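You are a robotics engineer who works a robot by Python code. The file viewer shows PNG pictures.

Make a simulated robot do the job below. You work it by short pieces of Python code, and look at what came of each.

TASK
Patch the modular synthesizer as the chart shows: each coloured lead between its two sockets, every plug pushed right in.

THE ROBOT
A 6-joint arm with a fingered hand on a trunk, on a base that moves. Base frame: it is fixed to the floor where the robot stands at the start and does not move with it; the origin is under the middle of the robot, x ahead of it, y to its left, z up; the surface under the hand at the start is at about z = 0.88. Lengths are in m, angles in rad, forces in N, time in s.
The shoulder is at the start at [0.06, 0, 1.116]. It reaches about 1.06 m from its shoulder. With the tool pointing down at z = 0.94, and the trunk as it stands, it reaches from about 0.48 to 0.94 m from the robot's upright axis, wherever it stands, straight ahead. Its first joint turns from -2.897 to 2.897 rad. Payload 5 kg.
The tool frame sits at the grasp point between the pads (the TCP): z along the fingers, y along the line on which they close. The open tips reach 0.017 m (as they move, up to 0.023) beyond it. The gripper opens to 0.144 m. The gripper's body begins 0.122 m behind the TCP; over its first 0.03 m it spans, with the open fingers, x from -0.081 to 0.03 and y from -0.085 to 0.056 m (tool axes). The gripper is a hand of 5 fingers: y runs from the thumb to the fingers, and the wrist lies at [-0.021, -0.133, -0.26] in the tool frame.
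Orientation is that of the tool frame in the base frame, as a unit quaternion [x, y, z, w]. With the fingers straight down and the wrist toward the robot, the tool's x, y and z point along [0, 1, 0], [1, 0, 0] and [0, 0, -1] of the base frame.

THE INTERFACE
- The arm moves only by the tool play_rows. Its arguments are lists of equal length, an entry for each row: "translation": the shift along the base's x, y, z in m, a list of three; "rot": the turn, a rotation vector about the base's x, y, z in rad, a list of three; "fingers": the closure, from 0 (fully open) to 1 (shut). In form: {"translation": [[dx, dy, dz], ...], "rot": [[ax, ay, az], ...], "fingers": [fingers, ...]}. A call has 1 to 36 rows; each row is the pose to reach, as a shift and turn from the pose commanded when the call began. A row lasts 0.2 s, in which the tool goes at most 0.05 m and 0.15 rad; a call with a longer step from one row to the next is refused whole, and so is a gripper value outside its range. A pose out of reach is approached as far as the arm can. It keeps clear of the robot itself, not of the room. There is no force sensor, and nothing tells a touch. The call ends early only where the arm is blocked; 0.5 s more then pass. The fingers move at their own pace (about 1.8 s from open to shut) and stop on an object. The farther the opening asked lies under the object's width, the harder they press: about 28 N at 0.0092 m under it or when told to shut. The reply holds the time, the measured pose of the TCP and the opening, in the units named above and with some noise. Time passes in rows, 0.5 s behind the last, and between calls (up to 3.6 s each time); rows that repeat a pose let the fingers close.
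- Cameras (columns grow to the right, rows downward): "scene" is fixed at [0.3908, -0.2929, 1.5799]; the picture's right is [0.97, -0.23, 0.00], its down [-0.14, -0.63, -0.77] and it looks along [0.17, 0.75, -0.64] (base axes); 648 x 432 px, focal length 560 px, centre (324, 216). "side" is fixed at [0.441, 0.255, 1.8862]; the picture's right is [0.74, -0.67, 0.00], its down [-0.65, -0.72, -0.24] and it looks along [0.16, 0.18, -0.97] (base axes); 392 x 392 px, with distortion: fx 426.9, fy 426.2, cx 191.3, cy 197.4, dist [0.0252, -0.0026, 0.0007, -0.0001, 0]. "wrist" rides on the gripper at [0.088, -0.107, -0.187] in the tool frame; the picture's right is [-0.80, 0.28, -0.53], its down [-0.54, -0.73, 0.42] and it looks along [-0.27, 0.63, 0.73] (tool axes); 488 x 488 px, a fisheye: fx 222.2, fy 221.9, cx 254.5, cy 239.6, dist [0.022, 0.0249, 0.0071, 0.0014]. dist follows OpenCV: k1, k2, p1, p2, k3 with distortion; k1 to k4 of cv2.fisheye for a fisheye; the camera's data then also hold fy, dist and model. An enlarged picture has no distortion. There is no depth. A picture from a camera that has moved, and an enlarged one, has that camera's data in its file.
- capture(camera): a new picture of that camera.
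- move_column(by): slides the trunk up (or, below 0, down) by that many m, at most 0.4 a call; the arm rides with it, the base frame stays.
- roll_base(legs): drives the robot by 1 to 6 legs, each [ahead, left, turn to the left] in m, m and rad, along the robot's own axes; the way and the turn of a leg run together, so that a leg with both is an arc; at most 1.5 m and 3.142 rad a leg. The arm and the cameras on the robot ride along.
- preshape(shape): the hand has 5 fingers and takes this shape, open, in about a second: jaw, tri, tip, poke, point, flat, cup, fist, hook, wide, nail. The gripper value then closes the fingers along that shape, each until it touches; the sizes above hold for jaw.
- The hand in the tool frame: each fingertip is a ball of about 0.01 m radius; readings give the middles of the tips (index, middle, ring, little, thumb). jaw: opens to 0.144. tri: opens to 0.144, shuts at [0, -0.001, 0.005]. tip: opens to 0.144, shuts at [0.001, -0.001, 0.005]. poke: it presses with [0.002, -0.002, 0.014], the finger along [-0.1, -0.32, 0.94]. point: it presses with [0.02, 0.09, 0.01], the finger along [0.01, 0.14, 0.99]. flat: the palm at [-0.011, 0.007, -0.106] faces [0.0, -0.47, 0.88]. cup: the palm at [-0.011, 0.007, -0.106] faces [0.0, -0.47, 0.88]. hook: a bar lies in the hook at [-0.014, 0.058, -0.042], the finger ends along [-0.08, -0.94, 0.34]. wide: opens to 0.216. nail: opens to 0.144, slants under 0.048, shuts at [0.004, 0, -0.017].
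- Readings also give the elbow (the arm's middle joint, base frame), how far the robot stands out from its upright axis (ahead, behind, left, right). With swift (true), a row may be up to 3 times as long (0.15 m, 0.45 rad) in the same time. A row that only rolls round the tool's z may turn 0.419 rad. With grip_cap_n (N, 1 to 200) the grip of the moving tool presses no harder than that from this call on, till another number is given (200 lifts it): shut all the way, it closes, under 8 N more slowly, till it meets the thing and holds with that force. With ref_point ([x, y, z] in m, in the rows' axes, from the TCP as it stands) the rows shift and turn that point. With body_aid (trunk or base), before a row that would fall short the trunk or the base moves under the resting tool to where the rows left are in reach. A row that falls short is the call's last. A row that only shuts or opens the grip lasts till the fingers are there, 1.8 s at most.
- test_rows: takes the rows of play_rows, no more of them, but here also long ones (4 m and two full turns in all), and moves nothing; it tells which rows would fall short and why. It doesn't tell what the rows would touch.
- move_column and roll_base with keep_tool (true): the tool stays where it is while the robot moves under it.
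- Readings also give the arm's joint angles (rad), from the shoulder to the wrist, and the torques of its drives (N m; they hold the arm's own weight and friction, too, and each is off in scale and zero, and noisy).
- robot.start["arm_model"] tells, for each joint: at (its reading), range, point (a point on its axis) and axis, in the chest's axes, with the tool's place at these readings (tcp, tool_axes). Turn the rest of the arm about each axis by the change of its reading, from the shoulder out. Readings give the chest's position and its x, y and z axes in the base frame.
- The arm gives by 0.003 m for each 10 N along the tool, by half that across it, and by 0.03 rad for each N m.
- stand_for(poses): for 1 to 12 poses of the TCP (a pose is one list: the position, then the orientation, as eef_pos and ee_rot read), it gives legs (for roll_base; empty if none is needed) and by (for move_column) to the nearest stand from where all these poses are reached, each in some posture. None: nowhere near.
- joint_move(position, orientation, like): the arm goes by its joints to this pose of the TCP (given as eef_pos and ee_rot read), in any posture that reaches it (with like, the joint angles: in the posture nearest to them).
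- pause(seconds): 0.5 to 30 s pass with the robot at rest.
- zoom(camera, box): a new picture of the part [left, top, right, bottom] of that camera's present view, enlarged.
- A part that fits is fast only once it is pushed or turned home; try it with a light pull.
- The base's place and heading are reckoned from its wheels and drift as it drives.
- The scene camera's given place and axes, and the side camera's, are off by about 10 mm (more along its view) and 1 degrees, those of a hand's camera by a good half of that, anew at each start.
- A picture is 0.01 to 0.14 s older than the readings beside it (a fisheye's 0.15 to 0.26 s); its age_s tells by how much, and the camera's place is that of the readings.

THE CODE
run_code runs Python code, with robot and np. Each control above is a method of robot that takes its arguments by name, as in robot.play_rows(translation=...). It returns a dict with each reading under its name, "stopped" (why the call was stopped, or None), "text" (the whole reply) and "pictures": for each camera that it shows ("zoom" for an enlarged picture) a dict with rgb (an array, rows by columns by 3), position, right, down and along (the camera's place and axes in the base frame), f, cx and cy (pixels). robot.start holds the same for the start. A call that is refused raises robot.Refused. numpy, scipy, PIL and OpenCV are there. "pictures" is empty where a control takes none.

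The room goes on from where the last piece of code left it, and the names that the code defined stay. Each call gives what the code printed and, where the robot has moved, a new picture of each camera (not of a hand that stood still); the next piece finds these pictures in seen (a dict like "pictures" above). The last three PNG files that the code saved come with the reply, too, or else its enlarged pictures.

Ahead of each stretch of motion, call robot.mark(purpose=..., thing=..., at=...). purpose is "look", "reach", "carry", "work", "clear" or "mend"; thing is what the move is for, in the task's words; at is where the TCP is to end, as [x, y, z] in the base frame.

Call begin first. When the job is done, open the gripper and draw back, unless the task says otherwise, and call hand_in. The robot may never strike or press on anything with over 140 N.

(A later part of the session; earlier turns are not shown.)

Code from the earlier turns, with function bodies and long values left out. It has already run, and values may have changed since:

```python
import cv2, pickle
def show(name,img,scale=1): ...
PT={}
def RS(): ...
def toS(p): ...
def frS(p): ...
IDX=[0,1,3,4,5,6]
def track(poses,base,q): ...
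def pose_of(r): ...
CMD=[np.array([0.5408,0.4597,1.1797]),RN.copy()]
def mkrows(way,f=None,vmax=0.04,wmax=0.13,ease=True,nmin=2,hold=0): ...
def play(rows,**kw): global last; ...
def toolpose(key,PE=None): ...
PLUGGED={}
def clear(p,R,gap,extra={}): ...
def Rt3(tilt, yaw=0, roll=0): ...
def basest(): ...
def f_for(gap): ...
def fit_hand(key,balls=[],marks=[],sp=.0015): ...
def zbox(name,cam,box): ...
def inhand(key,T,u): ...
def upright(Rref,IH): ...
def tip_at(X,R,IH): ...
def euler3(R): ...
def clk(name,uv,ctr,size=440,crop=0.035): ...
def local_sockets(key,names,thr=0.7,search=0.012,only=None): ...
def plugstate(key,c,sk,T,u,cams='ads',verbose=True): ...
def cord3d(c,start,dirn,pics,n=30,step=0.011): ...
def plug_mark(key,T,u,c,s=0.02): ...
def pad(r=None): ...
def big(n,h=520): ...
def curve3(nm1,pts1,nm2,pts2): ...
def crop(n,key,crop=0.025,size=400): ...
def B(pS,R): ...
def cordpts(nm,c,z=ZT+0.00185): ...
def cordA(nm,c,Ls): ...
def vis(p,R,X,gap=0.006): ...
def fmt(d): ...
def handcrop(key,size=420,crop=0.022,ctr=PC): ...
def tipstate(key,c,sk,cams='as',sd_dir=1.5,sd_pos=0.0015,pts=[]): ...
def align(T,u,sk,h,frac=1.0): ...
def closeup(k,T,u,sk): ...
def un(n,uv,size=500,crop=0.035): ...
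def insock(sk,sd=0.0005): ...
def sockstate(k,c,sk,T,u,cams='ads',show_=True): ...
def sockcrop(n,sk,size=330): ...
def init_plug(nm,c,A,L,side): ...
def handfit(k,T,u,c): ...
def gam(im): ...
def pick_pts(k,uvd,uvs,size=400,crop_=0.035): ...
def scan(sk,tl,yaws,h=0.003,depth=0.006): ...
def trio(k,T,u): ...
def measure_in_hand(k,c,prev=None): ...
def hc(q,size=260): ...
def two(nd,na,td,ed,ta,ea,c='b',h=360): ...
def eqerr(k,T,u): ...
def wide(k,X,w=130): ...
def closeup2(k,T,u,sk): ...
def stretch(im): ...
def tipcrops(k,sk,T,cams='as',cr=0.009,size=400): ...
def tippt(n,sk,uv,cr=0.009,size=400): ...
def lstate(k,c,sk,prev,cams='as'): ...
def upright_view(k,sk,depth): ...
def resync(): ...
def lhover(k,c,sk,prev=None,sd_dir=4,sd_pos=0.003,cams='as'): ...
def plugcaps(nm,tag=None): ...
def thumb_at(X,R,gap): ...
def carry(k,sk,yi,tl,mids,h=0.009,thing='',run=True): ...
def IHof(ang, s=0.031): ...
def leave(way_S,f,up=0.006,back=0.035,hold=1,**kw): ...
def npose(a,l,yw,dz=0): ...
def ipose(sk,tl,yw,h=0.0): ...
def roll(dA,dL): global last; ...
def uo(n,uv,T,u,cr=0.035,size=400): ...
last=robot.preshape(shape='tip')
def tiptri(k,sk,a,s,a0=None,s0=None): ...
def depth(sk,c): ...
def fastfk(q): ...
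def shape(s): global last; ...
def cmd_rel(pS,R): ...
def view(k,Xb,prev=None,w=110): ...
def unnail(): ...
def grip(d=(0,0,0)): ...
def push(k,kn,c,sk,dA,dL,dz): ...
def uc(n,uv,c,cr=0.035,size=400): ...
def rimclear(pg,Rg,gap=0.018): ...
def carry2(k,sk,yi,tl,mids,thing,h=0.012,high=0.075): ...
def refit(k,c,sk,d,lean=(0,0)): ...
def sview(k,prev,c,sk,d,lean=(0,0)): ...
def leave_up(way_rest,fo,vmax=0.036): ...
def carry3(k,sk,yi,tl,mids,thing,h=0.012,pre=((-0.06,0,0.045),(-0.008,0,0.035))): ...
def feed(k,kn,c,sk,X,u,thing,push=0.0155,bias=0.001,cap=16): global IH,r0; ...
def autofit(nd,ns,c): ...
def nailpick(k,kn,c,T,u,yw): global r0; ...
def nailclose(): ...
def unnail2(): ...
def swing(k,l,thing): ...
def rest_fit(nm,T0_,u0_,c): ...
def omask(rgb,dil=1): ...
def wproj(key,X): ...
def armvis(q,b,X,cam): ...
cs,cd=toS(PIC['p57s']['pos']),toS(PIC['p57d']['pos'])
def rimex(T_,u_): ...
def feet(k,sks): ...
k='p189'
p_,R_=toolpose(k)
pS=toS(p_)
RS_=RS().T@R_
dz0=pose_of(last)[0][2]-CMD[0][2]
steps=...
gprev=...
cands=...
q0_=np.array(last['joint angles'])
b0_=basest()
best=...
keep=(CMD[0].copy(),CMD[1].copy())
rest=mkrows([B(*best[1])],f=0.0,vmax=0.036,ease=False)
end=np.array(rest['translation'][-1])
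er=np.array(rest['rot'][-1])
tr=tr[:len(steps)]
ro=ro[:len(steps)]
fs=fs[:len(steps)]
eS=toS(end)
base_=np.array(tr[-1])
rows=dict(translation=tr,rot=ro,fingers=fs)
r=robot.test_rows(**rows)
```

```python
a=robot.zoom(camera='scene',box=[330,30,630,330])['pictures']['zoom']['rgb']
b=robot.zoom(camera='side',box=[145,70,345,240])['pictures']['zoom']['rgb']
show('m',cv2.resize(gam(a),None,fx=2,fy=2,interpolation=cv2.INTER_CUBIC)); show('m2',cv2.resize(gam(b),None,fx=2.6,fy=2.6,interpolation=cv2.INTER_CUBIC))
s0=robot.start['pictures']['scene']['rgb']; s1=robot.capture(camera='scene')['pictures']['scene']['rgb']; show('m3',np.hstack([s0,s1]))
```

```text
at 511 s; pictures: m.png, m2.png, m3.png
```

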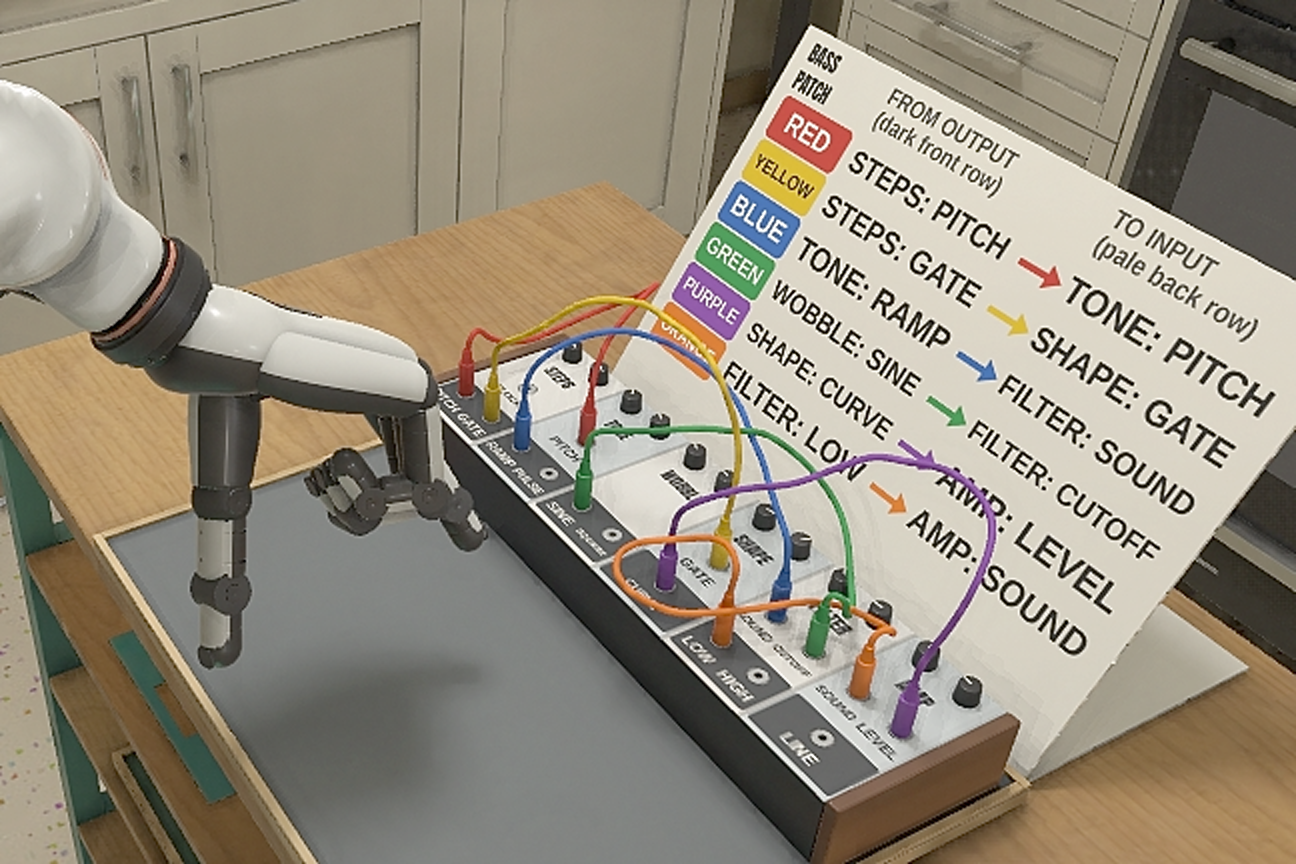

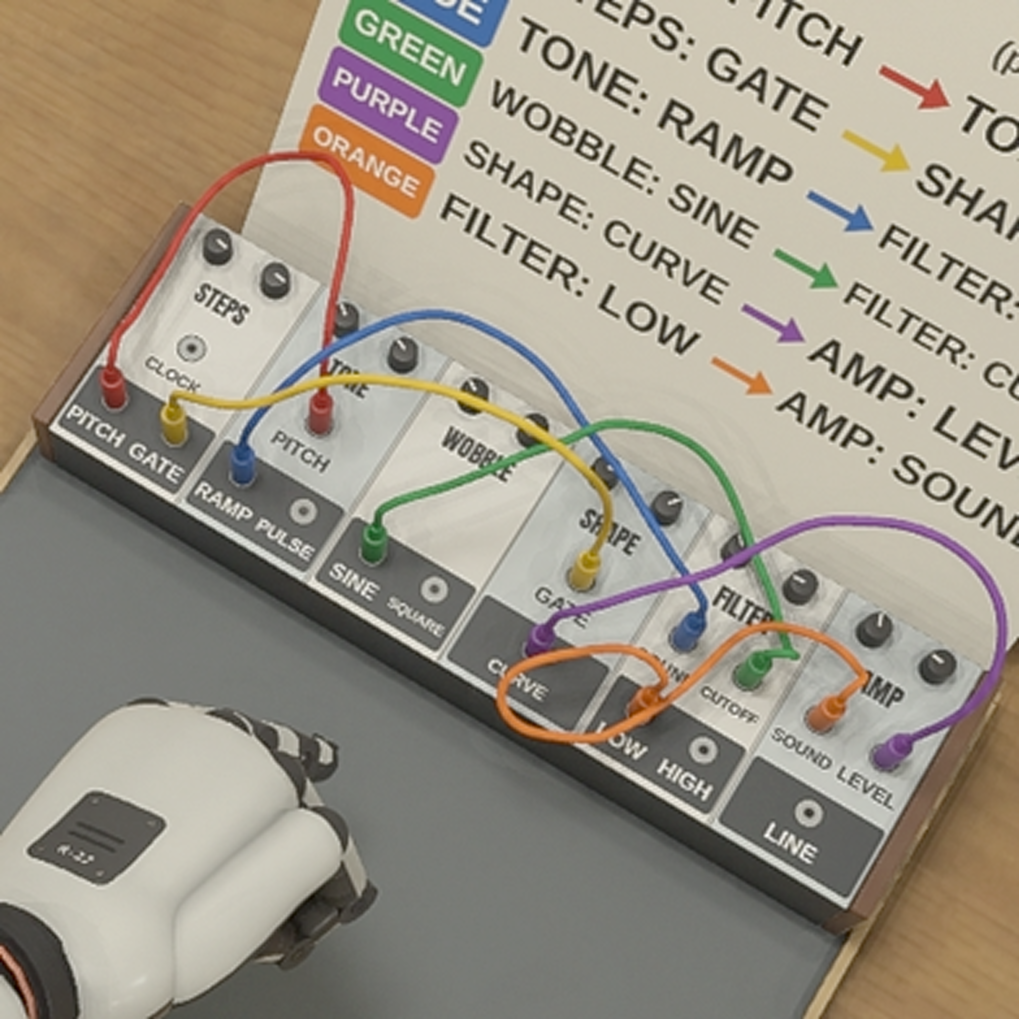

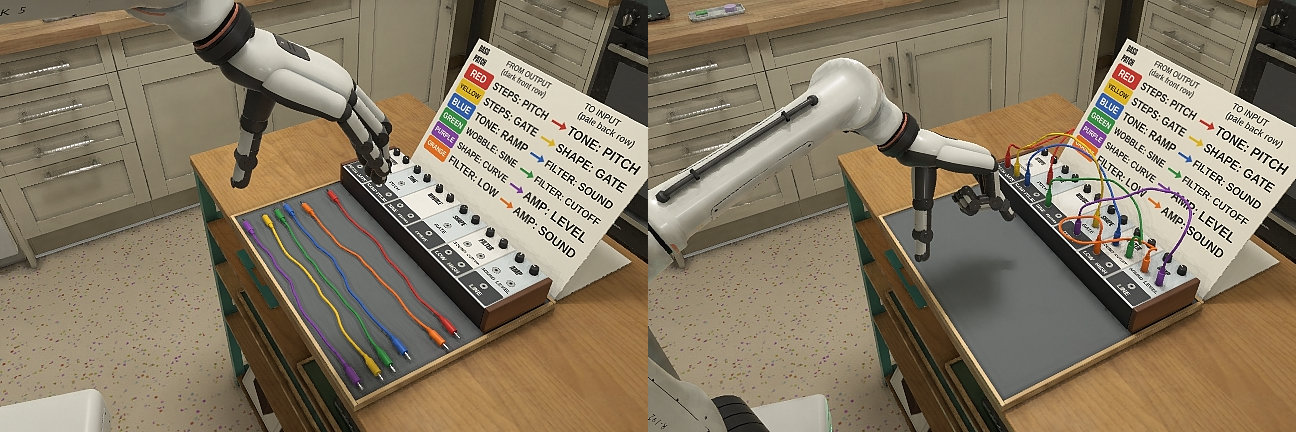

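Request:
hand_in()

```text
Handed in.
```

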